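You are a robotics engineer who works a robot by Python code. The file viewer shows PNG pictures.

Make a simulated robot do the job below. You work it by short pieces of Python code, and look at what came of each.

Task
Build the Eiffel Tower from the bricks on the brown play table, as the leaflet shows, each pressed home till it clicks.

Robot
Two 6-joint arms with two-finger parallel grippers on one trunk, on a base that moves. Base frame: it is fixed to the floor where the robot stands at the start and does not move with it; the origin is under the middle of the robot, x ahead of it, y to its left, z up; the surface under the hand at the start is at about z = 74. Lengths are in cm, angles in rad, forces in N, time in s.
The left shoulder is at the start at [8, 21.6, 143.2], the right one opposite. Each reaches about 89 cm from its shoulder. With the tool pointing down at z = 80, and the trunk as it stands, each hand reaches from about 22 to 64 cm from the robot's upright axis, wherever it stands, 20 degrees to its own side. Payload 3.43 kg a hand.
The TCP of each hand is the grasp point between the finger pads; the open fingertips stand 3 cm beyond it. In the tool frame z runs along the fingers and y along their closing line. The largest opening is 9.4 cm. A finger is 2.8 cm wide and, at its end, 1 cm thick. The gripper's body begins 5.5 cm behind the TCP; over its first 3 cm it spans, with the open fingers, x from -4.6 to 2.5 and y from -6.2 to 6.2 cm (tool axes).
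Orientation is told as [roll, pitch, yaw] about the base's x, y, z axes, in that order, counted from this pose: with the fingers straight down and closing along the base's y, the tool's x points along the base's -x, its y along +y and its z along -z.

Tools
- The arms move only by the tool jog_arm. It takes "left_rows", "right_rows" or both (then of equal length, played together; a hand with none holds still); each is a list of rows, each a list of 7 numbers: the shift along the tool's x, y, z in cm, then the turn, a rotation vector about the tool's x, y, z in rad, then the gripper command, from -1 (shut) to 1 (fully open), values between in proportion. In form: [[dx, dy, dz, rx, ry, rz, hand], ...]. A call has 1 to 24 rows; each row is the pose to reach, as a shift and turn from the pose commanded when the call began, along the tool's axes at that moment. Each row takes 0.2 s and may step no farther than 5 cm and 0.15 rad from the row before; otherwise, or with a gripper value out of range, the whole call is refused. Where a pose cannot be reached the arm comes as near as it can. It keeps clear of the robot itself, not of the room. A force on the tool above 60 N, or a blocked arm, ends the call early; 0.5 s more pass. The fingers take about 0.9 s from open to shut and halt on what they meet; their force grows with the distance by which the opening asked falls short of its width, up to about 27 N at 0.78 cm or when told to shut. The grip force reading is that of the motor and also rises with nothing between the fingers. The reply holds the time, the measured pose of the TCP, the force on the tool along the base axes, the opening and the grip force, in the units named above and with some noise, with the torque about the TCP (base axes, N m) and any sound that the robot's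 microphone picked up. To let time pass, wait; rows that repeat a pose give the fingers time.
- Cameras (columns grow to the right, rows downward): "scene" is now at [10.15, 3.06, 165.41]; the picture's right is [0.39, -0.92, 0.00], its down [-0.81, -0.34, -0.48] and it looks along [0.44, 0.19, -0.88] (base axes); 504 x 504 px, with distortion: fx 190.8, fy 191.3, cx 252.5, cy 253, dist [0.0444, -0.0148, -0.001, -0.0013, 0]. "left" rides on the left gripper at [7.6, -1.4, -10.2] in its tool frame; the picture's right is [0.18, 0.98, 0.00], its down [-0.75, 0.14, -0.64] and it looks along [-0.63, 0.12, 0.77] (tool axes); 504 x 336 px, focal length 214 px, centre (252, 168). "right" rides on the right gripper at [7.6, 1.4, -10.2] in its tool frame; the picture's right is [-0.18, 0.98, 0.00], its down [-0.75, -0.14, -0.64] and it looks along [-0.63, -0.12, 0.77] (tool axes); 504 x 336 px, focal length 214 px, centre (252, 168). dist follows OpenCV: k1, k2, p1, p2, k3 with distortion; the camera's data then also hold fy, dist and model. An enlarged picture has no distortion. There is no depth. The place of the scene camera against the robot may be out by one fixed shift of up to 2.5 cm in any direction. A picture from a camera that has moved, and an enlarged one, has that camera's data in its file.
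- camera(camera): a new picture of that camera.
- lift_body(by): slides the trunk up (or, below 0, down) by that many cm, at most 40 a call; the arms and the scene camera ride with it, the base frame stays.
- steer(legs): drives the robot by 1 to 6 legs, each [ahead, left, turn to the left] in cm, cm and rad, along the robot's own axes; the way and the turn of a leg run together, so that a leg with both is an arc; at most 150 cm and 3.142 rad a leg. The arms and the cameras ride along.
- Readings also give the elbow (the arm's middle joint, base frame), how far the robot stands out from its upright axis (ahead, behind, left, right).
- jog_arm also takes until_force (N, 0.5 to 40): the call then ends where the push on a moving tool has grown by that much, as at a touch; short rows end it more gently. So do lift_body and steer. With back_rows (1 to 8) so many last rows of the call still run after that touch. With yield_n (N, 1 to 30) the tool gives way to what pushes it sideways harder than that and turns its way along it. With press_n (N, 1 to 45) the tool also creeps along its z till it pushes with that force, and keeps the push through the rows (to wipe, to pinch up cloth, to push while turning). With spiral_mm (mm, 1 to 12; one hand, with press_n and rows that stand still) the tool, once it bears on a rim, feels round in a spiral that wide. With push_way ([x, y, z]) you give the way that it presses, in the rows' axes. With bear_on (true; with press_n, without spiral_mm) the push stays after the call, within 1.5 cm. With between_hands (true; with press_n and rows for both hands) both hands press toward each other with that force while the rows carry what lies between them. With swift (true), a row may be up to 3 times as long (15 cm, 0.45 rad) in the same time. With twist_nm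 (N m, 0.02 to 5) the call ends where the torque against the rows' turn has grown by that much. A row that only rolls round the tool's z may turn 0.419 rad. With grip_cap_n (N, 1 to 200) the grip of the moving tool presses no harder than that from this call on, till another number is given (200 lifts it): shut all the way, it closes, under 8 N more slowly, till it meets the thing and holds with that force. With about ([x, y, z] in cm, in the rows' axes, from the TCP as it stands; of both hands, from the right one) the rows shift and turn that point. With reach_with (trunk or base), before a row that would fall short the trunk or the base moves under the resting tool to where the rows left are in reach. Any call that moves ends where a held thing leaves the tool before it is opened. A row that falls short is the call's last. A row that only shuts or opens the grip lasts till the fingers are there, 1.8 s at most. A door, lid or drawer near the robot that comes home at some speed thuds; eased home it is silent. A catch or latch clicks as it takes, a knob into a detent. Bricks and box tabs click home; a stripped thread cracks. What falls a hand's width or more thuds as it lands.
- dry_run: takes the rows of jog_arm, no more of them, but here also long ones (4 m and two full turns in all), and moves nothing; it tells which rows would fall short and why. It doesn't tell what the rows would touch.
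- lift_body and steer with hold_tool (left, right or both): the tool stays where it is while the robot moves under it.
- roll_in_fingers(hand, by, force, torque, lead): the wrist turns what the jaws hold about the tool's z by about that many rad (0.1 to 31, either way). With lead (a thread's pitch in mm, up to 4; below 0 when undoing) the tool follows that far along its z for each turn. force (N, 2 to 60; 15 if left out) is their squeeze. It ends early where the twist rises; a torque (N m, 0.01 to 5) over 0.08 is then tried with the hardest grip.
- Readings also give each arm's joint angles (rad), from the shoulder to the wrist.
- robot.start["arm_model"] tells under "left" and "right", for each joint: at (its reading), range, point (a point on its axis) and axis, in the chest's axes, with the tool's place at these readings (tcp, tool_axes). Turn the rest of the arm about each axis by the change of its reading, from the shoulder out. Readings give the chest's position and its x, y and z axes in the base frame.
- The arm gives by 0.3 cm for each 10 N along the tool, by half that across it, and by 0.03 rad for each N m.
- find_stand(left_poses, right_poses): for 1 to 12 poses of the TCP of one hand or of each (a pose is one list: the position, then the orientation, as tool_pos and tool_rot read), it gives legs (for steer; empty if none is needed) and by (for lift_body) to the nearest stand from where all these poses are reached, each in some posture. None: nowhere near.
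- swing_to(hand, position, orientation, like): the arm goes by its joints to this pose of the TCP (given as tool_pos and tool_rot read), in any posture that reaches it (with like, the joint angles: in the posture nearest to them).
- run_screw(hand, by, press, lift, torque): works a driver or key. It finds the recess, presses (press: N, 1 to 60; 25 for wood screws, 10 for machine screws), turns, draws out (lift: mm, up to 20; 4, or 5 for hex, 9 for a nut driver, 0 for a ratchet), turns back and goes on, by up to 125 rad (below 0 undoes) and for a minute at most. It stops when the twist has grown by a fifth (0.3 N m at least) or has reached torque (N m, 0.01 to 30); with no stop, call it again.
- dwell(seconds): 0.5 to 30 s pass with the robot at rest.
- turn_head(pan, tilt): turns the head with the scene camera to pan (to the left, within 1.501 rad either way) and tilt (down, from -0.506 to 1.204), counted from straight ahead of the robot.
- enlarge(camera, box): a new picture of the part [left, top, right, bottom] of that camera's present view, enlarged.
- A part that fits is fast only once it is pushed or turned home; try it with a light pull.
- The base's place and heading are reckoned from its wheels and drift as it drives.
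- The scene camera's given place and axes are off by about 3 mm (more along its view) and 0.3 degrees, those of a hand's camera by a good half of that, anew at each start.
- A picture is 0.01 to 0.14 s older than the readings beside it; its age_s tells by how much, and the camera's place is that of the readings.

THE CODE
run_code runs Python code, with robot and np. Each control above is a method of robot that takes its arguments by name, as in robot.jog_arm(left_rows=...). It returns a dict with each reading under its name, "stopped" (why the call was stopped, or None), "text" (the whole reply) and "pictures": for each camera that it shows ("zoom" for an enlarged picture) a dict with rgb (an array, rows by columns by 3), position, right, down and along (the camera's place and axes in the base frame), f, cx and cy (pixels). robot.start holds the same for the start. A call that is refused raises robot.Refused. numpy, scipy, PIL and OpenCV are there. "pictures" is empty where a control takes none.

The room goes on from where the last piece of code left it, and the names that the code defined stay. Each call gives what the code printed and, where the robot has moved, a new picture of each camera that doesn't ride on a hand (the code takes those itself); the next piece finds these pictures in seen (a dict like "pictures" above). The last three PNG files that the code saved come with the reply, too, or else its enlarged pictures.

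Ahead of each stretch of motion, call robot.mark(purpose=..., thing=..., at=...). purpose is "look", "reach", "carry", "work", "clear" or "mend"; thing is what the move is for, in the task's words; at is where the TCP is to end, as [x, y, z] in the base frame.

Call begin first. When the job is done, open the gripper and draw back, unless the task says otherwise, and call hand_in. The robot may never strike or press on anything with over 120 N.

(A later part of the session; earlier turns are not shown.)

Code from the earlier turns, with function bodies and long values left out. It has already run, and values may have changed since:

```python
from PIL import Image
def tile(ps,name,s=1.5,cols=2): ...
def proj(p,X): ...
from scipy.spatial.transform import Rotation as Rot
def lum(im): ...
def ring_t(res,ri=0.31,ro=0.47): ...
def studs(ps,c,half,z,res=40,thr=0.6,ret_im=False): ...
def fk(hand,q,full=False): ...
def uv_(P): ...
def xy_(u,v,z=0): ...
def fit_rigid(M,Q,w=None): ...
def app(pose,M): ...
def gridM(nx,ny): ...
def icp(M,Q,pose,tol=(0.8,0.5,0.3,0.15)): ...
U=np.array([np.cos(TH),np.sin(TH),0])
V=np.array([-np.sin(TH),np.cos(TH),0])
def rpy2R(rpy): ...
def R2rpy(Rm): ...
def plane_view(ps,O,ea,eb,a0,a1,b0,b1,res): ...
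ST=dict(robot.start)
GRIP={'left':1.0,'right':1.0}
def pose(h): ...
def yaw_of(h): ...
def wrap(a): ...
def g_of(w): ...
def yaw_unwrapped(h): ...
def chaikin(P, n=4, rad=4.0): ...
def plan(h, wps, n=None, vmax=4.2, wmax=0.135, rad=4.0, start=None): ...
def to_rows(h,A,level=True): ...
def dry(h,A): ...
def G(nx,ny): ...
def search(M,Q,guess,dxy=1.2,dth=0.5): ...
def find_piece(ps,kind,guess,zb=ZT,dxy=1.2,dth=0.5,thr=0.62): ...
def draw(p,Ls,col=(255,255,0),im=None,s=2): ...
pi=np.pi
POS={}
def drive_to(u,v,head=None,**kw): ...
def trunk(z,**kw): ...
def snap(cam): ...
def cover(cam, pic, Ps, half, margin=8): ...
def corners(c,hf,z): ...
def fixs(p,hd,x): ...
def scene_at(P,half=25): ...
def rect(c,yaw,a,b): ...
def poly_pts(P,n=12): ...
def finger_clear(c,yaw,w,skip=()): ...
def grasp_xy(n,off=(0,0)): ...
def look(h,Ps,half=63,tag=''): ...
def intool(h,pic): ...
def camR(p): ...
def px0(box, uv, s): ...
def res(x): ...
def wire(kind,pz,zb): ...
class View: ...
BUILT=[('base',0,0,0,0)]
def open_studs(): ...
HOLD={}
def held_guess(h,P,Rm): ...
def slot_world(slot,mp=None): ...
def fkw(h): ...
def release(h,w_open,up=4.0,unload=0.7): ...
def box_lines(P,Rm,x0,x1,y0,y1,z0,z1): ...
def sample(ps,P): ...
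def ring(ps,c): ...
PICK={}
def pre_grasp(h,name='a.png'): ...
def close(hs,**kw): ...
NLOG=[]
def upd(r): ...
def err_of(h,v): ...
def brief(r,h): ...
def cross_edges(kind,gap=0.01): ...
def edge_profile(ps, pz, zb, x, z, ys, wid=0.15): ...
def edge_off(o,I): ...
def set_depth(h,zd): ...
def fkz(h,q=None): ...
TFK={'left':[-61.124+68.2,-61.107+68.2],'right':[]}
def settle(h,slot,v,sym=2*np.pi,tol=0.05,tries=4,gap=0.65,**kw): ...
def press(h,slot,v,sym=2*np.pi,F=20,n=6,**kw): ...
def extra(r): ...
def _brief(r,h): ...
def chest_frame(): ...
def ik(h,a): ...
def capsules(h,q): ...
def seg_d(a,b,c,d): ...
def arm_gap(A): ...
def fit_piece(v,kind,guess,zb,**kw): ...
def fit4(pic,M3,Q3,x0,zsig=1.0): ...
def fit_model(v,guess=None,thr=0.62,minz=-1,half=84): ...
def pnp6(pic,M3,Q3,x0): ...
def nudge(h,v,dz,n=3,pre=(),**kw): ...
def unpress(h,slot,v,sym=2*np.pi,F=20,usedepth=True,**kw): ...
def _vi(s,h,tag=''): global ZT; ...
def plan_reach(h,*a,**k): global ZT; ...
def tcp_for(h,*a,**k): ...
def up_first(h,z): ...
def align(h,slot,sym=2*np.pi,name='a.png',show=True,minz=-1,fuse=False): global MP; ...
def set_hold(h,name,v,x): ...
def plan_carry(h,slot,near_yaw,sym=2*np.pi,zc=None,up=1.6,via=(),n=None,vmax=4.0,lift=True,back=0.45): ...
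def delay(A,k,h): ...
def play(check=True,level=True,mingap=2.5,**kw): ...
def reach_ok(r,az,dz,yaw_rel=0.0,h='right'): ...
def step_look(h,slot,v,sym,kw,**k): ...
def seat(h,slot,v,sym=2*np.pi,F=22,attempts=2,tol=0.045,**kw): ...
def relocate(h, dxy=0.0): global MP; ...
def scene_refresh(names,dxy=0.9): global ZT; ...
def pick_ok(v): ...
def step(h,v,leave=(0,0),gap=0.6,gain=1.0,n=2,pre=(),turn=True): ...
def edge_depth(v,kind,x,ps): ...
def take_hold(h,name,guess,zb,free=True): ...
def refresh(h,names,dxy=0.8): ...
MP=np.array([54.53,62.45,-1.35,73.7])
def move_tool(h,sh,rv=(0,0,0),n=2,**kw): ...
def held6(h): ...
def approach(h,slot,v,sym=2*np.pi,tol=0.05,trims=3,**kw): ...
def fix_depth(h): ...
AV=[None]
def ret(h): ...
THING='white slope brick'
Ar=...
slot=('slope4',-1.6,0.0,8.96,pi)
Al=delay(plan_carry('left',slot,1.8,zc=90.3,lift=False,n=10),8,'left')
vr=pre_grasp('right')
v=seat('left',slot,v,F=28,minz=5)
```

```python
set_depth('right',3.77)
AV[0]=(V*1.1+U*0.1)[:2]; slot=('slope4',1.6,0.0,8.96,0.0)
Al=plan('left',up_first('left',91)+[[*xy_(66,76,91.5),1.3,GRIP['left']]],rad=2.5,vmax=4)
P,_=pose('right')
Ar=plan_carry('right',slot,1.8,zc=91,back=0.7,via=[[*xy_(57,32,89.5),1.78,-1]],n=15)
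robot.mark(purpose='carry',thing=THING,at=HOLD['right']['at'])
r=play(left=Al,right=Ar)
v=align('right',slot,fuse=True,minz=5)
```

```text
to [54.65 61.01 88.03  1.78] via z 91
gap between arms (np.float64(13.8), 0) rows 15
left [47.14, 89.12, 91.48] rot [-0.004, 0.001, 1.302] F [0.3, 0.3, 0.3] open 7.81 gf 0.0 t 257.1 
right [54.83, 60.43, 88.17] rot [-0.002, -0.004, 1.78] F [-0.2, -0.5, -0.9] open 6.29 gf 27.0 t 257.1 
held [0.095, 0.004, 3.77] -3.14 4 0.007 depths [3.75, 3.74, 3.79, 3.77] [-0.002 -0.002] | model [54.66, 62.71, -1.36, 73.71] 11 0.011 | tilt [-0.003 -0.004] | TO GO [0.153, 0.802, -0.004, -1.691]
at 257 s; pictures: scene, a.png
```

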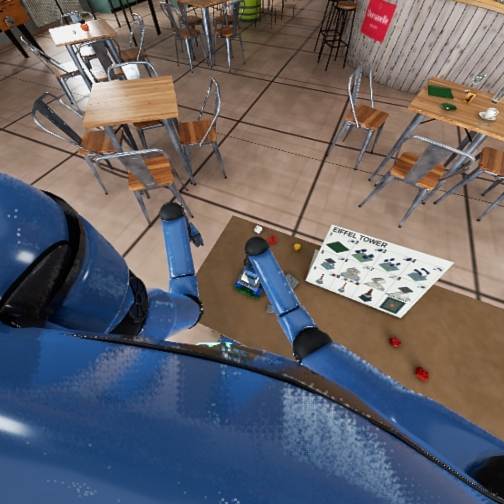

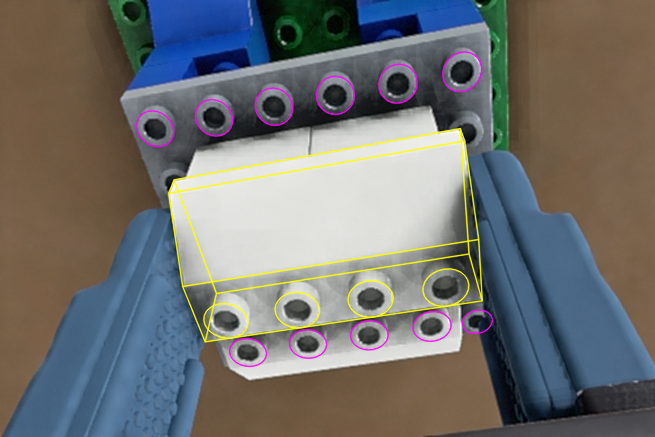

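```python
v=seat('right',slot,v,F=28,minz=5)
if v.click:
    BUILT.append(slot); AV[0]=None; r=release('right',7.8,up=0,unload=1.25)
    THING='grey 4x4 plate'
    Ar=plan_reach('right','p44',POS['p44'][2]+pi/2,w=8.6,tip=0.36,hover=0.6,via=up_first('right',90)+[[*xy_(72,35,88.5),1.55,g_of(8.6)]],zup=83)
    robot.mark(purpose='reach',thing=THING,at=PICK['right']['at'])
    r=play(right=Ar); vr=pre_grasp('right'); Image.fromarray(vr.im).save('b.png')
```

```text
held [0.095, 0.005, 3.771] -3.141 4 0.009 depths [3.76, 3.74, 3.8, 3.76] [-0.008 -0.003] | model [54.61, 62.57, -1.37, 73.71] 11 0.005 | tilt [-0.002 -0.004] | TO GO [-0.121, 0.164, -0.004, -1.097]
held [0.096, 0.004, 3.771] -3.141 4 0.008 depths [3.77, 3.74, 3.8, 3.75] [-0.007 -0.001] | model [54.55, 62.66, -1.37, 73.64] 12 0.01 | tilt [-0.002 -0.004] | TO GO [0.096, 0.102, -0.005, -0.575]
held [0.095, 0.004, 3.771] -3.141 4 0.007 depths [3.78, 3.74, 3.8, 3.75] [-0.008 -0.001] | model [54.71, 62.56, -1.37, 73.7] 12 0.007 | tilt [-0.001 -0.004] | TO GO [0.039, 0.023, -0.005, -0.507]
held [0.096, 0.005, 3.772] -3.141 4 0.007 depths [3.77, 3.74, 3.79, 3.75] [-0.007 -0.001] | model [54.7, 62.55, -1.37, 73.7] 12 0.008 | tilt [-0.002 -0.004] | TO GO [0.029, 0.02, -0.005, -0.517]
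right [55.0, 61.02, 86.32] rot [-0.001, -0.002, 1.778] F [-1.6, -8.1, 26.3] open 6.29 gf 26.4 t 261.1 
   >> heard: click
held [0.093, 0.004, 3.772] -3.141 4 0.008 depths [3.77, 3.74, 3.8, 3.79] [-0.002 -0.007] | model [54.67, 62.54, -1.36, 73.71] 11 0.006 | tilt [-0.002 -0.003] | TO GO [0.003, -0.027, -0.0, 0.011]
CLICK
right [54.9, 61.18, 86.58] rot [-0.001, -0.002, 1.778] F [-0.4, -1.1, 0.1] open 7.78 gf 0.0 t 262.2 
right p44 near fingers: []
gap between arms (np.float64(13.1), 0) rows 9
right [65.62, 47.52, 77.37] rot [0.003, 0.001, 1.467] F [0.2, -0.1, 0.7] open 8.58 gf 0.1 t 264.5 
right p44 [65.642 47.689 -0.108 73.671] 16 0.004 zfree 73.67 tool shift [-0.2  -0.02  0.37] turn [0.002 0.    0.005]
at 264 s; pictures: scene, a.png, b.png
```

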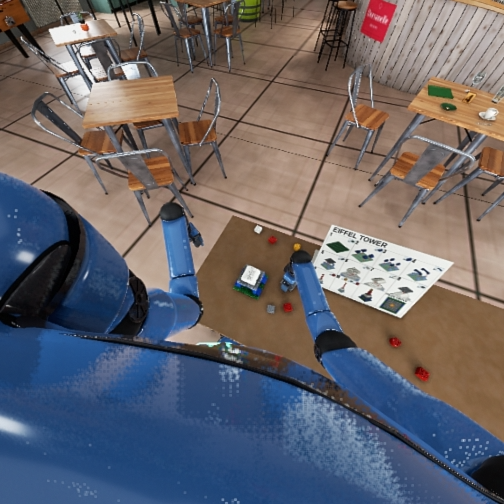

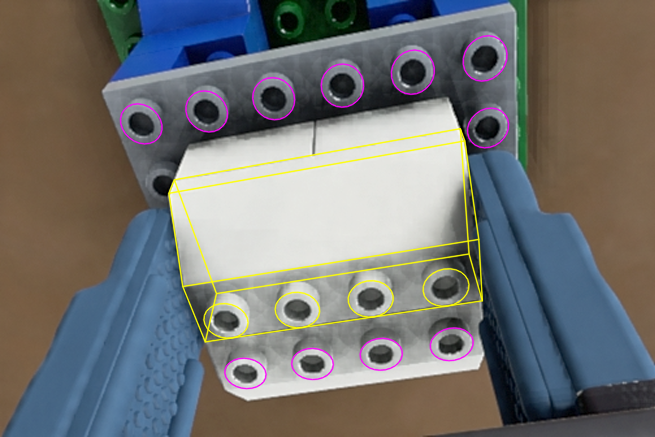

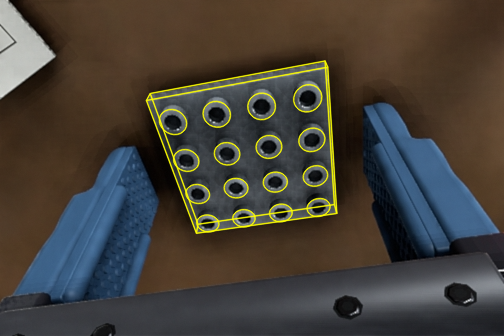

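```python
move_tool('right',vr.sh+[0,0,0.03],vr.rv); vr=pre_grasp('right'); print('depth',vr.P[2]-vr.x[3])
if 3.2<vr.P[2]-vr.x[3]<3.48:
    vr.sh*=0; vr.rv*=0
    r=close(['right']); fix_depth('right')
    slot=('p44',0.0,0.0,10.88,0.0); P,_=pose('right')
    Ar=plan_carry('right',slot,1.8,sym=pi/2,zc=91.3,via=[[P[0]-1.5,P[1]+2,89.5,1.55,-1]],vmax=3.5)
    robot.mark(purpose='carry',thing=THING,at=HOLD['right']['at'])
    r=play(right=Ar)
    v=align('right',slot,sym=pi/2,fuse=True,minz=5)
```

```text
right [65.61, 47.59, 76.98] rot [-0.002, 0.005, 1.461] F [-0.4, -0.7, 0.8] open 8.58 gf 0.1 t 265.3 
right p44 [65.659 47.617 -0.106 73.646] 16 0.004 zfree 73.643 tool shift [-0.07 -0.04  0.02] turn [-0.003 -0.005 -0.004]
depth 3.3759955087174376
right [65.74, 47.68, 77.18] rot [-0.002, 0.005, 1.461] F [-0.3, 0.4, 0.6] open 6.3 gf 27.1 t 266.7 
   fit [65.718 47.696 -0.108 73.7  ] 16 0.005 zfree 73.698
hold right p44 [-0.032 -0.004  3.416] -1.571
depth by studs 3.446 was 3.416
to [54.68 62.49 89.63  1.78] via z 91.3
gap between arms (np.float64(12.4), 10) rows 11
right [54.86, 61.7, 89.66] rot [0.001, -0.004, 1.78] F [0.7, -0.1, 0.5] open 6.3 gf 26.6 t 269.4 
held [-0.047, -0.007, 3.445] -1.57 16 0.012 depths [3.41, 3.44, 3.43, 3.4] [0.003 0.027] | model [54.54, 62.64, -1.36, 73.7] 8 0.006 | tilt [-0.    -0.005] | TO GO [-0.267, 0.853, -0.004, -1.646]
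at 269 s; pictures: scene, g.png, a.png
```

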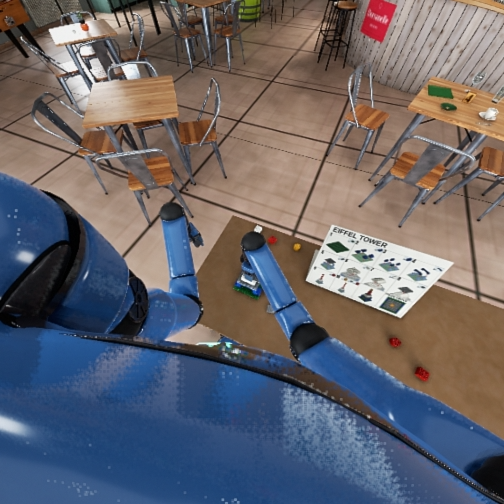

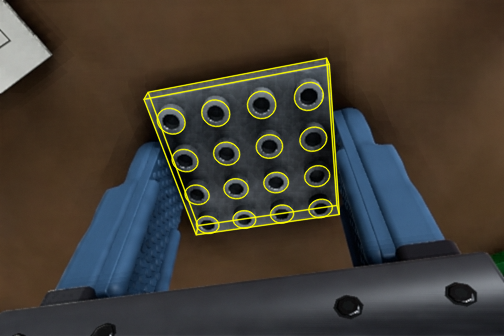

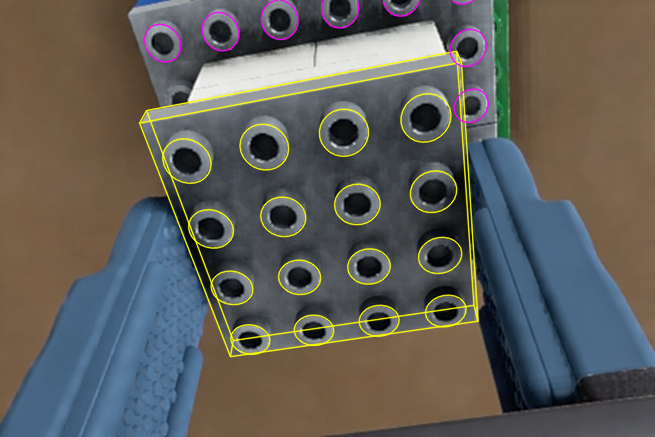

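```python
held6('right'); set_depth('right',3.42); v=align('right',slot,sym=pi/2,fuse=True,minz=5,show=False)
v=seat('right',slot,v,sym=pi/2,F=28,minz=5)
```

```text
in hand [-0.073 -0.008  3.467] dyaw -1.569 tilt to tool [-0.003 -0.009  0.   ] 16 foot z 86.2
held [-0.034, -0.005, 3.42] -1.57 16 0.012 depths [3.41, 3.44, 3.43, 3.4] [0.008 0.021] | model [54.54, 62.64, -1.36, 73.7] 8 0.008 | tilt [-0.    -0.005] | TO GO [-0.268, 0.867, -0.004, -1.671]
held [-0.033, -0.005, 3.42] -1.571 16 0.012 depths [3.39, 3.44, 3.42, 3.39] [0.008 0.021] | model [54.51, 62.67, -1.37, 73.72] 8 0.004 | tilt [ 0.    -0.005] | TO GO [-0.14, 0.249, -0.003, -1.019]
held [-0.033, -0.005, 3.421] -1.57 16 0.012 depths [3.38, 3.44, 3.42, 3.39] [0.007 0.022] | model [54.51, 62.66, -1.36, 73.73] 8 0.005 | tilt [ 0.    -0.005] | TO GO [-0.053, 0.055, -0.003, -0.605]
held [-0.034, -0.005, 3.421] -1.57 16 0.012 depths [3.38, 3.44, 3.42, 3.39] [0.008 0.022] | model [54.48, 62.61, -1.37, 73.71] 8 0.004 | tilt [-0.001 -0.004] | TO GO [-0.001, -0.052, -0.004, -0.55]
held [-0.034, -0.004, 3.421] -1.57 16 0.012 depths [3.37, 3.44, 3.43, 3.4] [0.007 0.019] | model [54.48, 62.6, -1.37, 73.7] 8 0.004 | tilt [-0.001 -0.004] | TO GO [-0.003, -0.053, -0.004, -0.565]
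held [-0.035, -0.006, 3.422] -1.57 16 0.012 depths [3.37, 3.44, 3.43, 3.39] [0.007 0.022] | model [54.5, 62.57, -1.36, 73.74] 8 0.005 | tilt [ 0.    -0.004] | TO GO [0.005, 0.081, -0.003, -0.508]
NOT ALIGNED
at 273 s; pictures: scene, 2138_zoom.png, 2139_zoom.png, 2140_zoom.png
```

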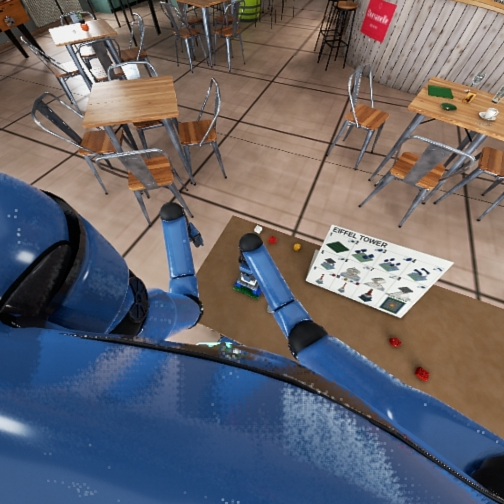

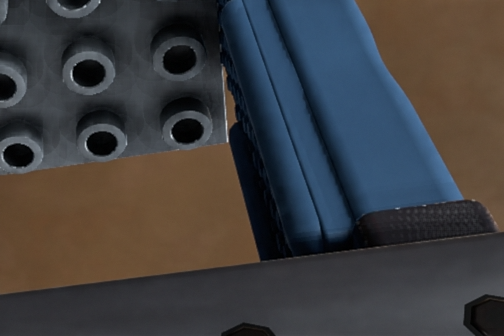

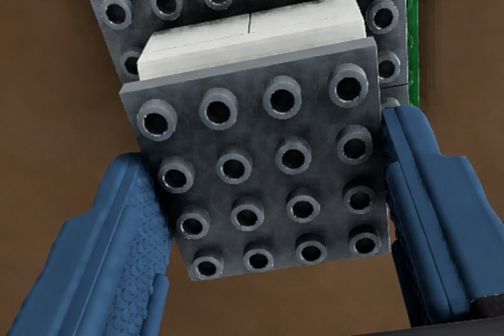

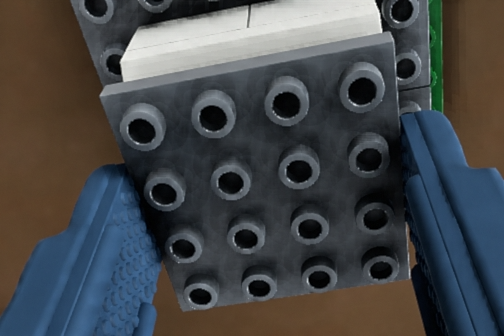

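```python
kw=dict(minz=5)
for i in range(3):
    v=step_look('right',slot,v,pi/2,kw,gap=None,gain=0.6,n=1,turn=False)
    if np.hypot(*(v.d[:2]-[-0.008,-0.016]))<0.06: break
if np.hypot(*(v.d[:2]-[-0.008,-0.016]))<0.07: v=press('right',slot,v,pi/2,28,minz=5)
for h,c,mv,q0,q1 in NLOG[-8:]: print(h,c.round(3),mv.round(3),(np.round(np.array(q1)-q0,3)*1000).astype(int))
```

```text
held [-0.034, -0.005, 3.422] -1.57 16 0.012 depths [3.37, 3.44, 3.42, 3.39] [0.006 0.022] | model [54.47, 62.68, -1.36, 73.77] 8 0.007 | tilt [-0.    -0.005] | TO GO [0.019, 0.034, -0.002, -0.491]
right [54.54, 62.53, 87.93] rot [-0.003, -0.007, 1.778] F [-2.1, -4.8, 24.7] open 6.29 gf 27.0 t 274.4 
   >> heard: click
held [-0.042, -0.002, 3.42] -1.569 16 0.011 depths [3.37, 3.44, 3.4, 3.38] [0.003 0.023] | model [54.53, 62.64, -1.36, 73.67] 8 0.004 | tilt [-0.005 -0.008] | TO GO [-0.002, -0.019, 0.001, 0.007]
right [0.072 0.077 0.    0.   ] [ 0.057  0.08   0.    -0.068] [ 0  3  0 -5  0  3  0]
right [0.028 0.016 0.    0.   ] [ 0.01   0.003 -0.     0.01 ] [0 0 0 0 0 0 0]
right [-0.175  0.6    0.    -0.621] [-0.129  0.618 -0.    -0.652] [ -9  18   0 -46   0  28   9]
right [-0.14   0.249  0.    -0.399] [-0.086  0.193  0.    -0.414] [ -2   3   0 -21   0  15   4]
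right [-0.04   0.042  0.     0.   ] [-0.052  0.107  0.    -0.055] [-3  2  0 -3  0  4  1]
right [-0.001 -0.036  0.     0.   ] [0.001 0.001 0.    0.015] [2 0 0 0 0 0 0]
right [-0.003 -0.059  0.     0.   ] [-0.008 -0.134 -0.001 -0.057] [ 0 -4  0  5  0 -2 -1]
right [0.003 0.048 0.    0.   ] [-0.014  0.047 -0.001 -0.017] [-2  2  0 -5  0  3  1]
at 274 s; pictures: scene, a.png
```

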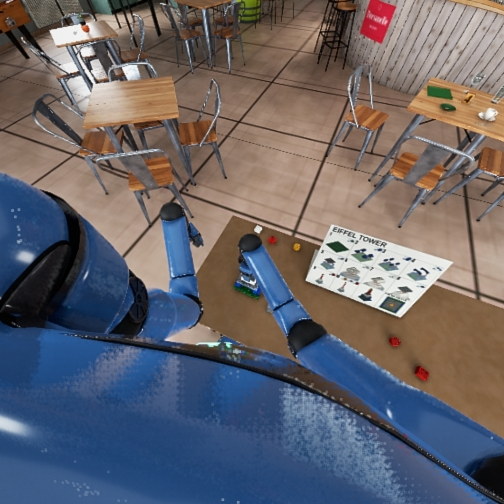

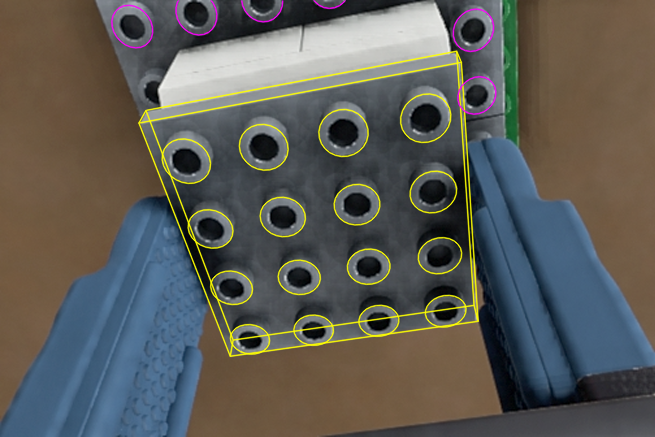

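```python
BUILT.append(slot); r=release('right',7.8,up=0,unload=1.15)
THING='red 2x2 brick'
Ar=plan_reach('right','r1',POS['r1'][2]+pi,w=5.4,tip=0.85,hover=10.6,via=up_first('right',91.5)+[[*xy_(64,34,91),2.2,g_of(6)]],zup=89.5)
Al=plan_reach('left','r3',POS['r3'][2],w=5.4,tip=0.8,hover=10.6,zup=89.5,via=[[*xy_(82,62,91),0.5,g_of(6)]])
Al=delay(Al,1,'left')
robot.mark(purpose='reach',thing=THING,at=PICK['left']['at'])
r=play(left=Al,right=Ar)
r=trunk(133.4)
vl=pre_grasp('left'); vr=pre_grasp('right'); tile([vl.im,vr.im],'a.png',1)
```

```text
right [54.47, 62.55, 87.92] rot [-0.003, -0.007, 1.778] F [-0.1, -0.3, 0.7] open 7.8 gf 0.1 t 275.5 
right r1 near fingers: []
left r3 near fingers: []
gap between arms (np.float64(12.2), 0) rows 15
left [80.29, 66.96, 88.24] rot [0.004, -0.001, -0.17] F [0.4, -0.4, -0.1] open 5.45 gf 0.1 t 279.0 
right [54.93, 42.03, 88.05] rot [0.007, 0.001, 2.416] F [-0.2, -0.6, -0.7] open 5.45 gf 0.2 t 279.0 
chest [19.6, 36.5, 133.61] None [80.45, 67.02, 80.75] [54.75, 41.91, 80.62]
left r3 [80.483 67.537 -0.161 73.886] 4 0.003 zfree 73.923 tool shift [0.07 0.44 3.11] turn [ 0.005  0.001 -0.007]
right r1 [54.598 42.104 -0.722 73.64 ] 4 0.005 zfree 73.58 tool shift [-0.28  0.01  3.17] turn [ 0.005 -0.003 -0.004]
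at 280 s; pictures: scene, a.png
```

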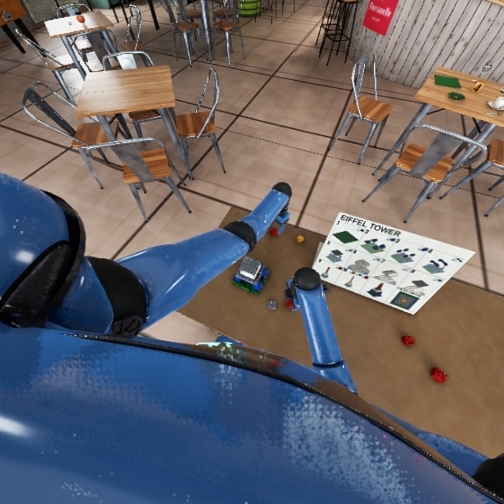

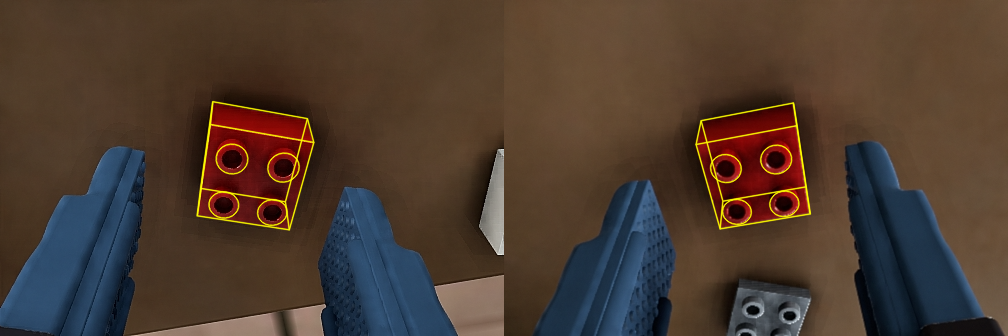

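```python
refresh('right',['p22']); refresh('left',['or'])
t=robot.dry_run(left_rows=[[float(a) for a in np.r_[vl.sh+[0,0,0.3],vl.rv,0]]])['text']; print(t)
if 'every row' in t:
    rows={h+'_rows':[[float(a) for a in np.r_[vv.sh*f,vv.rv*f,GRIP[h]]] for f in (0.3,0.7,1.0)] for h,vv in (('left',vl),('right',vr))}
    r=upd(robot.jog_arm(**rows)); extra(r)
    vl=pre_grasp('left'); vr=pre_grasp('right'); print('pre depths',vl.P[2]-vl.zfree,vr.P[2]-vr.zfree)
    if pick_ok(vl) and pick_ok(vr):
        r=close(['left','right'])
```

```text
refresh p22 True [49.68 47.69  0.46 73.67] 4 0.009 [-0.06  0.09  0.  ]
  refresh or True [84.43 54.67  0.13 73.87] 4 0.005 [0.31 0.24 0.  ]
left hand would fall short: row 1 (row 1: the arm is stretched; short by 0.5 cm and 0.0 rad; the last pose is in reach with the trunk moved by -15.0 cm; with reach_with the robot looks for a place from which the rows are in reach)
at 280 s; pictures: scene, 2176_zoom.png, 2178_zoom.png
```

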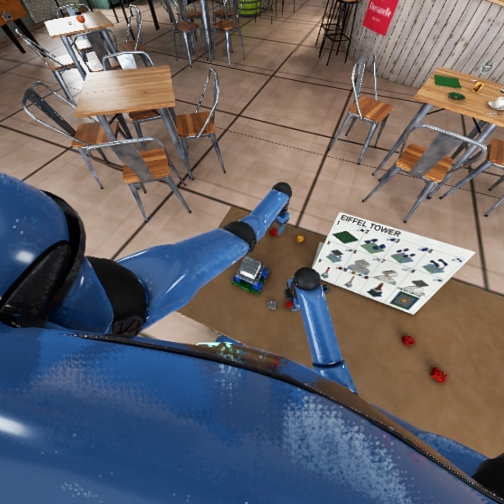

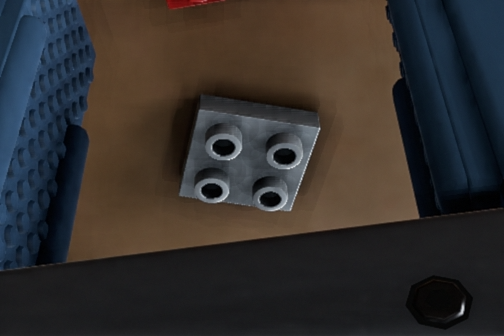

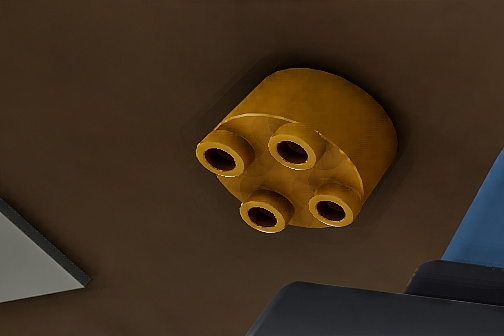

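```python
r=trunk(ST['chest position'][2]-3.0)
vl=pre_grasp('left'); vr=pre_grasp('right'); print('pre depths',vl.P[2]-vl.zfree,vr.P[2]-vr.zfree)
if pick_ok(vl) and pick_ok(vr):
    r=close(['left','right'])
    for h in ('left','right'):
        v=View(h); g,zb=held_guess(h,v.P,v.R); x,m,e=fit_piece(v,'b22',g,zb,zsig=0.003,dxy=0.5,dth=0.1); c=proj(v.pic,[x[0],x[1],x[3]+1])
        ed=edge_depth(v,'b22',x,[v.zoom([c[0]-54,c[1]-36,c[0]+54,c[1]+36])]); H=HOLD[h]; print(h,'fk',round(H['dfk'],3),'read',round(H['zread'],3),'studs',round(v.P[2]-v.zfree,3),'edges',round(v.P[2]-x[3]+ed[0],3),ed[1])
```

```text
chest [19.43, 36.52, 130.67] None [80.31, 67.0, 77.83] [54.86, 41.87, 77.68]
left r3 [80.351 67.464 -0.158 73.874] 4 0.006 zfree 73.895 tool shift [0.05 0.46 0.16] turn [ 0.006  0.002 -0.01 ]
right r1 [54.703 42.122 -0.726 73.645] 4 0.007 zfree 73.605 tool shift [-0.27 -0.05  0.15] turn [ 0.005 -0.002 -0.   ]
pre depths 3.9399126685234904 4.039310941012047
left [80.47, 67.65, 77.59] rot [0.0, 0.005, -0.16] F [0.0, -0.2, -0.6] open 3.06 gf 26.9 t 283.2 
   fit [80.456 67.621 -0.157 73.864] 4 0.012 zfree 73.88
hold left r3 [ 0.092 -0.019  3.556] 0.0
right [54.64, 42.37, 77.5] rot [-0.001, 0.003, 2.414] F [-0.2, -0.1, 0.6] open 3.07 gf 27.1 t 283.2 
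   fit [54.734 42.325 -0.737 73.695] 4 0.011 zfree 73.691
hold right r1 [0.184 0.022 3.605] 3.142
left fk 3.478 read 3.738 studs 3.703 edges 3.691 3.4634562
right fk 3.519 read 3.808 studs 3.827 edges 3.794 2.919132
at 283 s; pictures: scene, g.png
```

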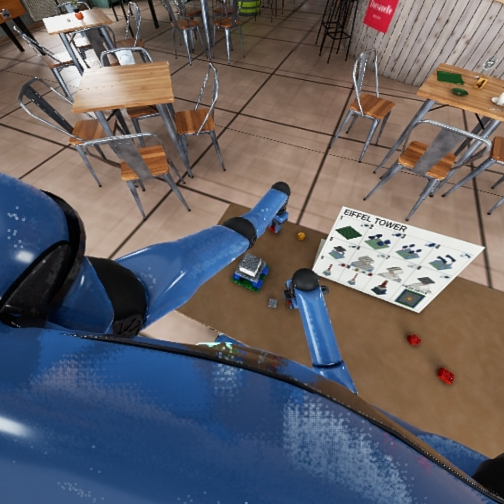

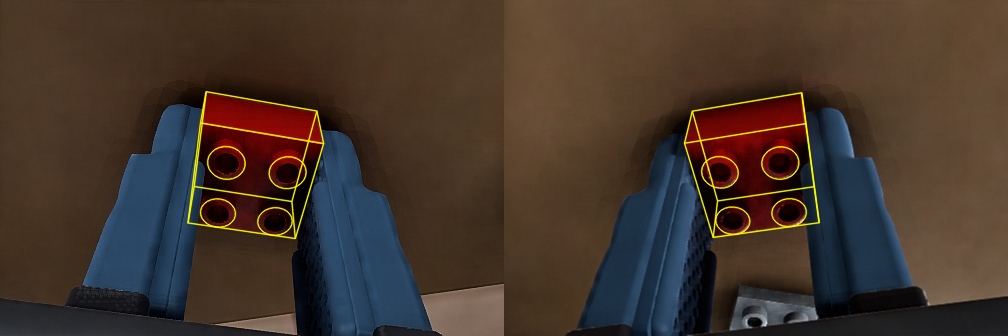

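```python
def vis_depth(h,zd=None):
    H=HOLD[h]; k=H['kind']; v=View(h); g,zb=held_guess(h,v.P,v.R); x,m,e=fit_piece(v,k,g,zb,zsig=0.003,dxy=0.5,dth=0.1); c=proj(v.pic,[x[0],x[1],x[3]+1])
    ed=edge_depth(v,k,x,[v.zoom([c[0]-54,c[1]-36,c[0]+54,c[1]+36])]); de=None if ed is None else v.P[2]-x[3]+ed[0]
    print(h,'fk',round(H['dfk'],3),'read',round(H['zread'],3),'studs',round(v.P[2]-v.zfree,3),'edges',de,None if ed is None else ed[1])
    if zd is None: zd=np.median([H['zread'],v.P[2]-v.zfree,de if de is not None else H['dfk'],de if de is not None else H['dfk'],H['dfk']])
    H['p']=v.R.T@(x[[0,1,3]]-v.P); set_depth(h,zd); H['fixed']=True; print('   ->',H['p'].round(3))
vis_depth('left',3.70); vis_depth('right',3.80)
robot.mark(purpose='carry',thing=THING,at=[54.5,62.5,89.1])
r=trunk(143.6); TFK={'left':TFK['left'][-1:],'right':TFK['right'][-1:]}
slot=('b22',0.0,0.0,11.52,0.0)
Ar=plan('right',[[*xy_(60,19,92),1.9,-1]],vmax=3)
Al=plan_carry('left',slot,0.22,sym=pi/2,zc=92.6,lift=False,via=[[*xy_(86,48,92.4),-0.05,-1]],vmax=3.5)
r=play(left=Al,right=Ar)
v=align('left',slot,sym=pi/2,fuse=True,minz=10)
if np.hypot(*v.d[:2])<1.3: v=seat('left',slot,v,sym=pi/2,F=22,minz=10)
```

```text
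left fk 3.478 read 3.738 studs 3.7 edges 3.690968015247806 3.3379703
   -> [-0.006 -0.004  3.7  ]
right fk 3.519 read 3.808 studs 3.828 edges 3.793091801040956 2.9713893
   -> [ 0.052 -0.004  3.8  ]
chest [19.55, 36.53, 143.43] None [80.44, 67.49, 90.45] [54.69, 42.25, 90.27]
to [54.52 62.64 90.66  0.21] via z 92.6
gap between arms (np.float64(12.6), 0) rows 11
left [53.82, 63.35, 90.69] rot [-0.005, 0.004, 0.21] F [0.2, 0.6, 0.6] open 3.06 gf 27.3 t 288.0 
right [54.18, 32.07, 92.11] rot [0.002, -0.001, 1.913] F [0.0, 0.0, -1.0] open 3.07 gf 27.3 t 288.0 
held [-0.006, 0.003, 3.7] 0.0 4 0.019 depths [3.48, 3.74, 3.68, 3.69] [0.019 0.021] | model [54.65, 62.6, -1.36, 73.78] 5 0.005 | tilt [-0.004  0.003] | TO GO [0.801, -0.63, -0.001, -1.684]
held [0.002, 0.005, 3.7] 0.0 4 0.02 depths [3.48, 3.74, 3.67, 3.69] [0.024 0.027] | model [54.57, 62.6, -1.37, 73.89] 5 0.019 | tilt [-0.005  0.001] | TO GO [0.069, -0.17, -0.007, -1.039]
held [-0.004, 0.004, 3.7] 0.0 4 0.017 depths [3.48, 3.74, 3.68, 3.69] [0.02  0.023] | model [54.58, 62.65, -1.36, 73.87] 4 0.003 | tilt [-0.005  0.002] | TO GO [0.001, 0.048, -0.002, -0.584]
held [0.001, 0.004, 3.7] 0.0 4 0.019 depths [3.48, 3.74, 3.66, 3.69] [0.024 0.027] | model [54.56, 62.67, -1.36, 73.9] 4 0.002 | tilt [-0.005  0.001] | TO GO [-0.043, 0.055, -0.002, -0.588]
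held [0.001, 0.004, 3.699] 0.0 4 0.02 depths [3.48, 3.74, 3.66, 3.69] [0.024 0.027] | model [54.56, 62.66, -1.36, 73.9] 4 0.003 | tilt [-0.005  0.001] | TO GO [-0.044, 0.05, -0.002, -0.583]
held [-0.001, 0.006, 3.699] 0.0 4 0.021 depths [3.48, 3.74, 3.68, 3.69] [0.023 0.024] | model [54.58, 62.66, -1.36, 73.82] 4 0.001 | tilt [-0.006  0.002] | TO GO [-0.029, 0.007, -0.001, -0.559]
left [54.43, 62.49, 89.07] rot [-0.004, -0.001, 0.21] F [-2.9, 1.8, 22.2] open 3.06 gf 27.0 t 292.7 
   >> heard: click
held [0.003, 0.003, 3.699] 0.0 4 0.019 depths [3.48, 3.74, 3.67, 3.69] [0.027 0.029] | model [54.46, 62.55, -1.36, 73.86] 4 0.003 | tilt [-0.003 -0.001] | TO GO [-0.004, -0.003, -0.001, 0.018]
CLICK
at 293 s; pictures: scene, a.png
```

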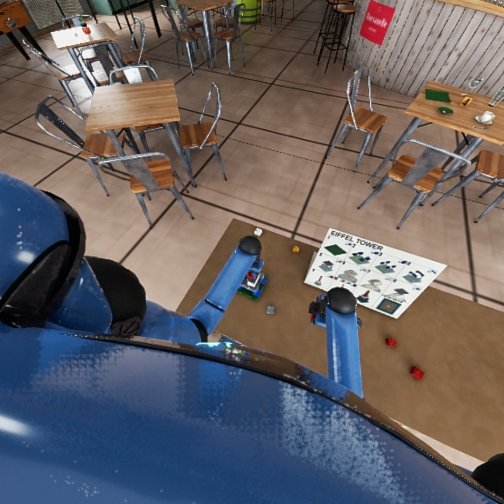

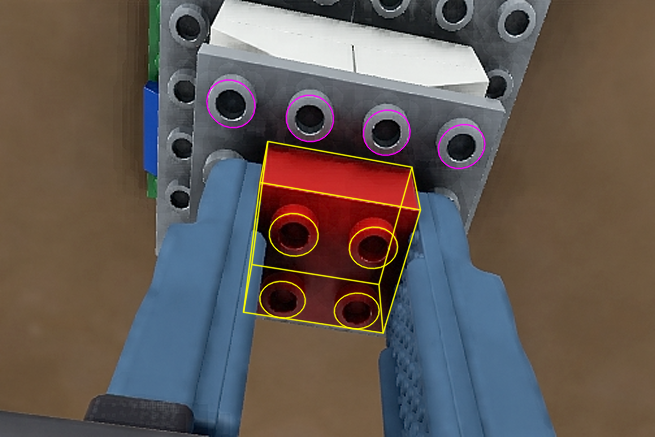

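```python
BUILT.append(slot); r=release('left',4.8,up=0,unload=0.95)
BIAS=[np.zeros(3)]
_open=open_studs; MAXZ=[99]
def open_studs():
    M=_open(); return M[M[:,2]<MAXZ[0]]
_slot_world=slot_world
def slot_world(slot,mp=None):
    w=_slot_world(slot,mp); w[:2]+=BIAS[0][:2]; return w
def top_check(v,mp):
    M=_open(); M=M[M[:,2]>M[:,2].max()-0.05]; W=app(mp[:3],M)+[0,0,mp[3]]
    ps=v.cover(np.concatenate([W+[a,b,0] for a in (-.6,.6) for b in (-.6,.6)]),50); Q=studs(ps,W[:,:2].mean(0),2.4,W[0,2],res=50,thr=0.7); out=[]
    for w in W:
        if len(Q)==0: break
        D=np.linalg.norm(Q[:,:2]-w[:2],axis=1); j=D.argmin()
        if D[j]<0.15:
            o=ring(ps,Q[j]); print('   top stud',(Q[j,:2]-w[:2]).round(3),round(Q[j,3],2),None if o is None else ((o[:2]-w[:2]).round(3),o[3:].round(3))); out.append(Q[j,:2]-w[:2])
    Ms,Qs=v.model; x6,sd,rs=pnp6(v.pic,Ms,Qs,mp); top=Rot.from_rotvec([x6[4],x6[5],0]).apply([0,0,M[0,2]])+x6[[0,1,3]]
    print('   six-axis fit: top shift',(top-[mp[0],mp[1],mp[3]+M[0,2]]).round(3),'tilt',x6[4:].round(4),sd[4:].round(4))
    return out
slot=('b22',0.0,0.0,13.44,0.0); MAXZ[0]=12.5
Al=plan('left',up_first('left',94)+[[*xy_(66,76,95),0.4,GRIP['left']]],rad=2.5,vmax=4)
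Ar=delay(plan_carry('right',slot,1.8,sym=pi/2,zc=95.5,up=3.4,lift=False),3,'right')
robot.mark(purpose='carry',thing=THING,at=HOLD['right']['at'])
r=play(left=Al,right=Ar)
v=align('right',slot,sym=pi/2,fuse=True,minz=5); top_check(v,MP)
```

```text
left [54.54, 62.57, 89.15] rot [-0.004, -0.001, 0.21] F [-0.8, -0.5, -0.2] open 4.83 gf 0.0 t 293.8 
to [54.45 62.6  94.34  1.78] via z 95.5
gap between arms (np.float64(13.5), 12) rows 13
left [47.18, 89.05, 95.01] rot [0.001, 0.007, 0.397] F [0.0, -0.2, -0.2] open 4.83 gf 0.1 t 296.9 
right [54.89, 62.12, 94.54] rot [0.003, -0.005, 1.776] F [0.7, 0.2, 0.0] open 3.03 gf 26.6 t 296.9 
held [0.094, -0.004, 3.8] 3.141 4 0.021 depths [3.52, 3.81, 3.8, 3.83] [0.02  0.011] | model [54.55, 62.63, -1.36, 73.62] 19 0.013 | tilt [ 0.002 -0.005] | TO GO [-0.385, 0.615, 0.007, -3.619]
   six-axis fit: top shift [-0.012  0.002  0.007] tilt [-0.0008 -0.0026] [0.0008 0.0008]
at 297 s; pictures: scene, a.png
```

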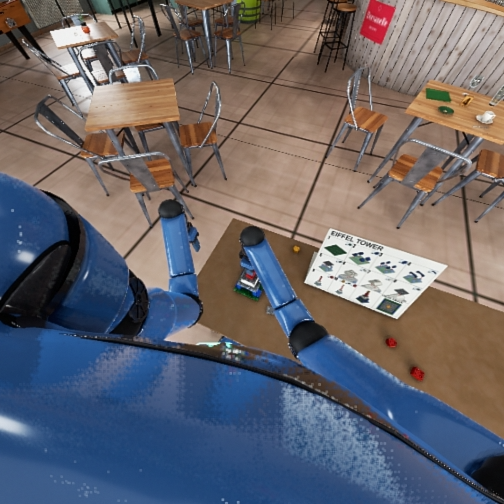

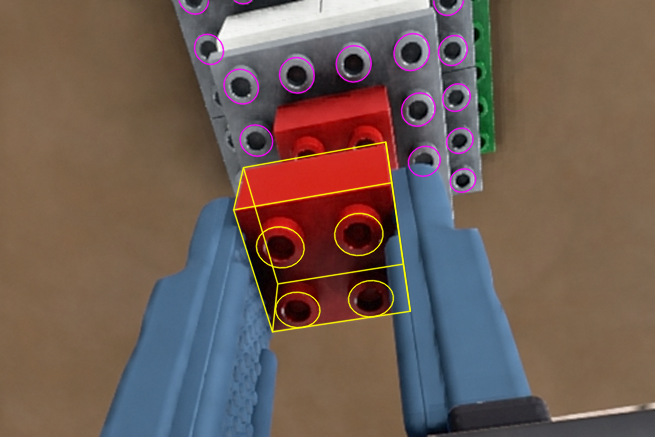

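```python
def top_edge(v,mp,ztop):
    k=int(np.round(wrap(v.rpy[2]-mp[2])/(pi/2))); pz=np.array([mp[0],mp[1],mp[2]+k*pi/2]); c=proj(v.pic,app(pz,np.array([[-1.6,0,ztop+mp[3]]]))[0]); z=v.zoom([c[0]-42,c[1]-28,c[0]+42,c[1]+28])
    o,I=edge_profile([z],pz,mp[3],-1.567,ztop,np.linspace(-1,1,60),0.13); print('   near top edge of the column',np.round(edge_off(o,I),3))
top_edge(v,MP,13.44)
v=seat('right',slot,v,sym=pi/2,F=22,minz=5)
```

```text
near top edge of the column [0.028 5.664]
held [0.091, -0.006, 3.8] 3.141 4 0.019 depths [3.52, 3.81, 3.78, 3.83] [0.018 0.009] | model [54.42, 62.66, -1.36, 73.79] 17 0.011 | tilt [ 0.003 -0.004] | TO GO [-0.033, 0.332, -0.001, -0.939]
held [0.088, -0.005, 3.8] 3.141 4 0.02 depths [3.52, 3.81, 3.78, 3.82] [0.013 0.005] | model [54.5, 62.71, -1.36, 73.74] 17 0.012 | tilt [ 0.001 -0.004] | TO GO [-0.047, -0.085, -0.001, -0.618]
held [0.089, -0.005, 3.8] 3.141 4 0.021 depths [3.52, 3.81, 3.78, 3.82] [0.014 0.007] | model [54.49, 62.7, -1.36, 73.74] 17 0.013 | tilt [ 0.001 -0.004] | TO GO [-0.055, -0.067, -0.001, -0.615]
held [0.089, -0.006, 3.799] 3.141 4 0.02 depths [3.52, 3.81, 3.78, 3.82] [0.014 0.006] | model [54.55, 62.65, -1.36, 73.64] 17 0.013 | tilt [ 0.001 -0.004] | TO GO [-0.015, 0.043, -0.001, -0.561]
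right [54.57, 62.64, 91.27] rot [-0.005, -0.003, 1.783] F [-0.2, -4.7, 21.1] open 3.03 gf 27.2 t 301.1 
held [0.084, 0.001, 3.799] 3.142 4 0.018 depths [3.52, 3.81, 3.78, 3.82] [0.011 0.003] | model [54.55, 62.64, -1.36, 73.66] 17 0.01 | tilt [-0.006 -0.003] | TO GO [-0.063, 0.048, 0.001, -0.399]
held [0.088, -0.005, 3.799] 3.141 4 0.02 depths [3.52, 3.81, 3.78, 3.83] [0.017 0.007] | model [54.55, 62.67, -1.36, 73.77] 17 0.013 | tilt [ 0.002 -0.003] | TO GO [-0.043, 0.321, -0.0, -0.915]
held [0.089, -0.006, 3.799] 3.141 4 0.019 depths [3.52, 3.81, 3.78, 3.83] [0.013 0.004] | model [54.52, 62.6, -1.36, 73.74] 17 0.01 | tilt [ 0.002 -0.004] | TO GO [0.041, 0.028, -0.001, -0.689]
held [0.089, -0.005, 3.799] 3.141 4 0.02 depths [3.52, 3.81, 3.78, 3.83] [0.013 0.004] | model [54.54, 62.61, -1.36, 73.76] 17 0.013 | tilt [ 0.001 -0.004] | TO GO [0.036, 0.026, -0.001, -0.675]
right [54.5, 62.77, 91.08] rot [-0.003, 0.001, 1.782] F [-1.5, -4.6, 22.8] open 3.03 gf 27.5 t 305.0 
   >> heard: click
held [0.078, 0.001, 3.799] 3.141 4 0.018 depths [3.52, 3.81, 3.77, 3.83] [ 0.009 -0.002] | model [54.58, 62.65, -1.36, 73.73] 17 0.012 | tilt [-0.004  0.001] | TO GO [0.006, -0.015, -0.0, -0.005]
CLICK
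at 305 s; pictures: scene, a.png
```

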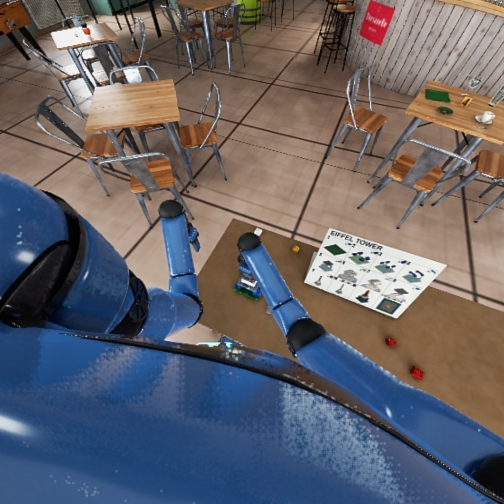

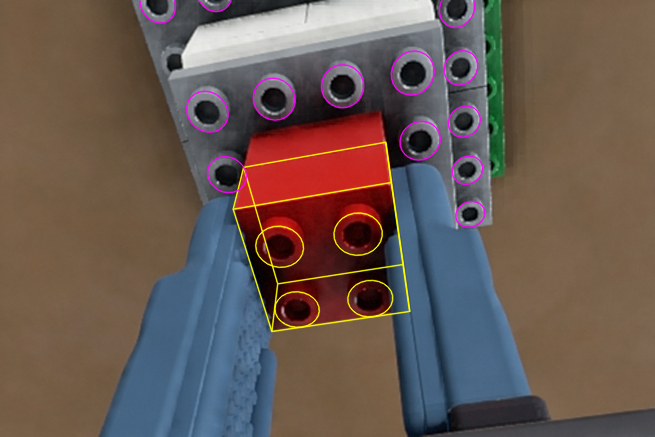

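```python
BUILT.append(slot); r=release('right',4.8,up=0,unload=1.0)
Ar=plan_reach('right','r2',POS['r2'][2]+pi/2,w=5.4,tip=0.85,via=up_first('right',95)+[[*xy_(65.5,38,94.5),1.75,g_of(5.4)],[*xy_(64,-8,87),1.55,g_of(5.4)]],zup=82.3)
robot.mark(purpose='reach',thing=THING,at=PICK['right']['at'])
r=play(right=Ar); vr=pre_grasp('right'); print('pre depth',vr.P[2]-vr.zfree); refresh('right',['rr']); Image.fromarray(vr.im).save('a.png')
if pick_ok(vr):
    r=close(['right']); vis_depth('right')
```

```text
right [54.54, 62.77, 91.07] rot [-0.003, 0.0, 1.782] F [-0.1, 0.4, -0.7] open 4.86 gf 0.0 t 306.1 
right r2 near fingers: []
gap between arms (np.float64(12.6), 0) rows 23
right [64.08, -11.46, 77.32] rot [0.006, -0.003, 1.501] F [0.8, 0.5, -0.1] open 5.35 gf 0.1 t 311.1 
right r2 [ 6.4205e+01 -1.1017e+01 -7.3000e-02  7.3652e+01] 4 0.005 zfree 73.618 tool shift [-0.49 -0.11 -0.15] turn [0.006 0.003 0.002]
pre depth 3.7298014672060447
  refresh rr not seen
right [64.27, -11.03, 77.48] rot [-0.002, 0.005, 1.499] F [0.5, -0.1, -0.3] open 3.08 gf 27.4 t 312.2 
   fit [ 6.4332e+01 -1.1060e+01 -7.0000e-02  7.3671e+01] 4 0.012 zfree 73.646
hold right r2 [0.017 0.004 3.821] -1.571
right fk 3.828 read 3.805 studs 3.877 edges 3.84183847837239 4.70028
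   -> [0.007 0.004 3.842]
at 312 s; pictures: scene, a.png, g.png
```

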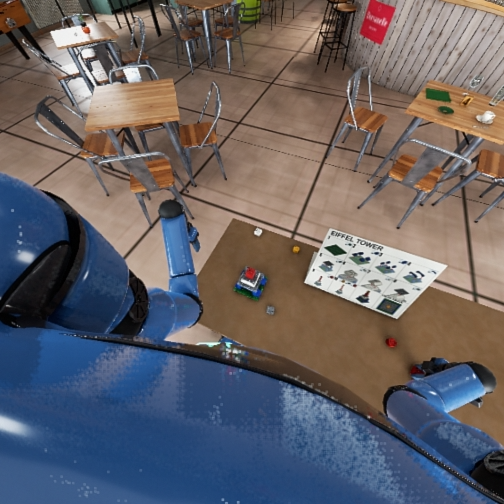

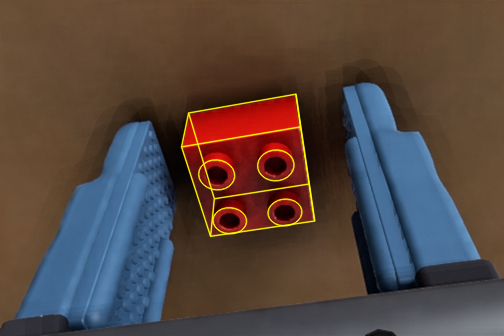

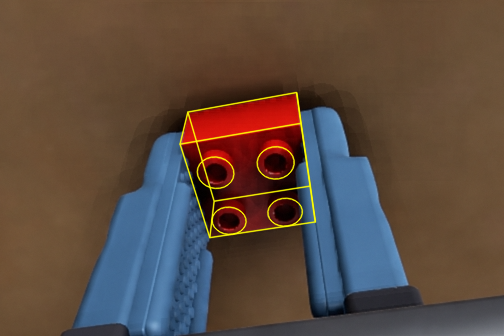

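```python
BIAS[0]=np.array([0.002,0.017,0]); slot=('b22',0.0,0.0,15.36,0.0)
Ar=plan_carry('right',slot,1.8,sym=pi/2,zc=96.5,via=[[*xy_(65.5,38,96),1.75,-1]])
robot.mark(purpose='carry',thing=THING,at=HOLD['right']['at'])
r=play(right=Ar)
v=align('right',slot,sym=pi/2,fuse=True,minz=5); top_edge(v,MP,15.36)
if np.hypot(*v.d[:2])<1.3: v=seat('right',slot,v,sym=pi/2,F=22,minz=5)
```

```text
to [54.59 62.67 94.5   1.78] via z 96.5
gap between arms (np.float64(13.2), 22) rows 23
right [54.72, 62.2, 94.73] rot [-0.005, -0.001, 1.777] F [0.3, -0.6, 1.1] open 3.08 gf 27.0 t 317.3 
held [0.009, 0.002, 3.842] -1.571 4 0.017 depths [3.82, 3.8, 3.82, 3.89] [ 0.013 -0.004] | model [54.48, 62.67, -1.36, 73.71] 18 0.011 | tilt [-0.006 -0.001] | TO GO [-0.233, 0.502, 0.002, -1.758]
   near top edge of the column [ 0.021 11.707]
held [0.008, 0.004, 3.842] -1.57 4 0.017 depths [3.82, 3.8, 3.84, 3.89] [ 0.012 -0.004] | model [54.52, 62.76, -1.36, 73.61] 17 0.012 | tilt [-0.007 -0.001] | TO GO [-0.051, 0.331, 0.003, -1.084]
held [0.009, 0.003, 3.842] -1.57 4 0.019 depths [3.83, 3.8, 3.84, 3.89] [ 0.012 -0.004] | model [54.6, 62.74, -1.36, 73.76] 18 0.012 | tilt [-0.006 -0.001] | TO GO [-0.081, 0.01, 0.003, -0.576]
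held [0.009, 0.003, 3.842] -1.57 4 0.018 depths [3.84, 3.8, 3.85, 3.89] [ 0.012 -0.004] | model [54.57, 62.69, -1.36, 73.76] 17 0.01 | tilt [-0.006 -0.001] | TO GO [-0.066, 0.004, 0.003, -0.53]
held [0.01, 0.003, 3.842] -1.57 4 0.018 depths [3.83, 3.8, 3.83, 3.89] [ 0.013 -0.002] | model [54.59, 62.62, -1.36, 73.62] 18 0.011 | tilt [-0.007 -0.001] | TO GO [0.019, -0.078, 0.003, -0.575]
held [0.009, 0.003, 3.842] -1.571 4 0.018 depths [3.84, 3.8, 3.83, 3.89] [ 0.012 -0.003] | model [54.48, 62.59, -1.36, 73.68] 17 0.013 | tilt [-0.006  0.   ] | TO GO [0.035, 0.016, 0.003, -0.548]
right [54.57, 62.67, 93.01] rot [-0.007, 0.0, 1.777] F [-1.3, -5.8, 21.8] open 3.08 gf 26.8 t 322.1 
   >> heard: click
held [0.004, 0.003, 3.842] -1.571 4 0.018 depths [3.84, 3.8, 3.84, 3.88] [ 0.009 -0.005] | model [54.54, 62.68, -1.36, 73.75] 17 0.011 | tilt [-0.007 -0.   ] | TO GO [0.003, -0.001, 0.003, -0.006]
CLICK
at 322 s; pictures: scene, a.png
```

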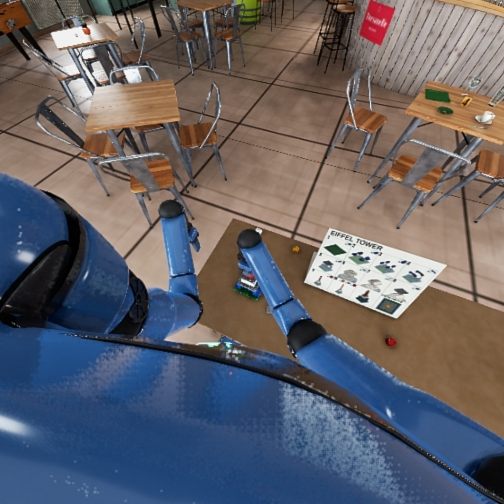

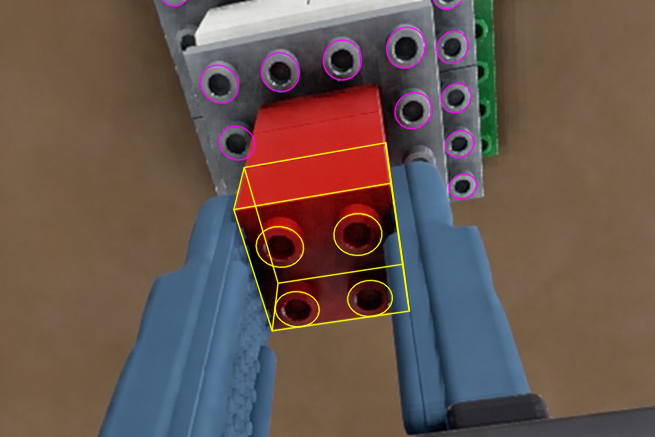

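```python
BUILT.append(slot); r=release('right',4.8,up=0,unload=1.0)
THING='round red brick'
Ar=plan_reach('right','rr',POS['rr'][2]+pi/2,w=5.4,tip=0.85,via=up_first('right',96.8)+[[*xy_(66,39,96.3),1.72,g_of(5.4)],[*xy_(66.5,0,87),1.3,g_of(5.4)]],zup=82.3)
robot.mark(purpose='reach',thing=THING,at=PICK['right']['at'])
r=play(right=Ar); vr=pre_grasp('right'); print('pre depth',vr.P[2]-vr.zfree); Image.fromarray(vr.im).save('a.png')
if pick_ok(vr):
    r=close(['right']); vis_depth('right')
```

```text
right [54.62, 62.69, 93.01] rot [-0.005, -0.003, 1.778] F [0.3, -0.2, 0.3] open 4.84 gf 0.0 t 323.2 
right rr near fingers: []
gap between arms (np.float64(12.7), 0) rows 21
right [68.94, 0.38, 77.51] rot [0.004, 0.004, 1.193] F [-0.5, 0.2, -0.4] open 5.34 gf 0.0 t 327.9 
right rr [69.126  0.443 -0.385 73.697] 4 0.003 zfree 73.694 tool shift [-0.13 -0.08 -0.04] turn [ 0.003 -0.003  0.008]
pre depth 3.817564157125247
right [68.95, 0.39, 77.53] rot [0.004, 0.004, 1.193] F [0.6, 0.6, 0.0] open 3.03 gf 27.2 t 328.8 
   fit [69.066  0.457 -0.385 73.751] 4 0.012 zfree 73.778
hold right rr [-0.139 -0.023  3.805] -1.579
right fk 3.794 read 3.831 studs 3.774 edges None None
   -> [-0.136 -0.021  3.794]
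at 329 s; pictures: scene, a.png, g.png
```

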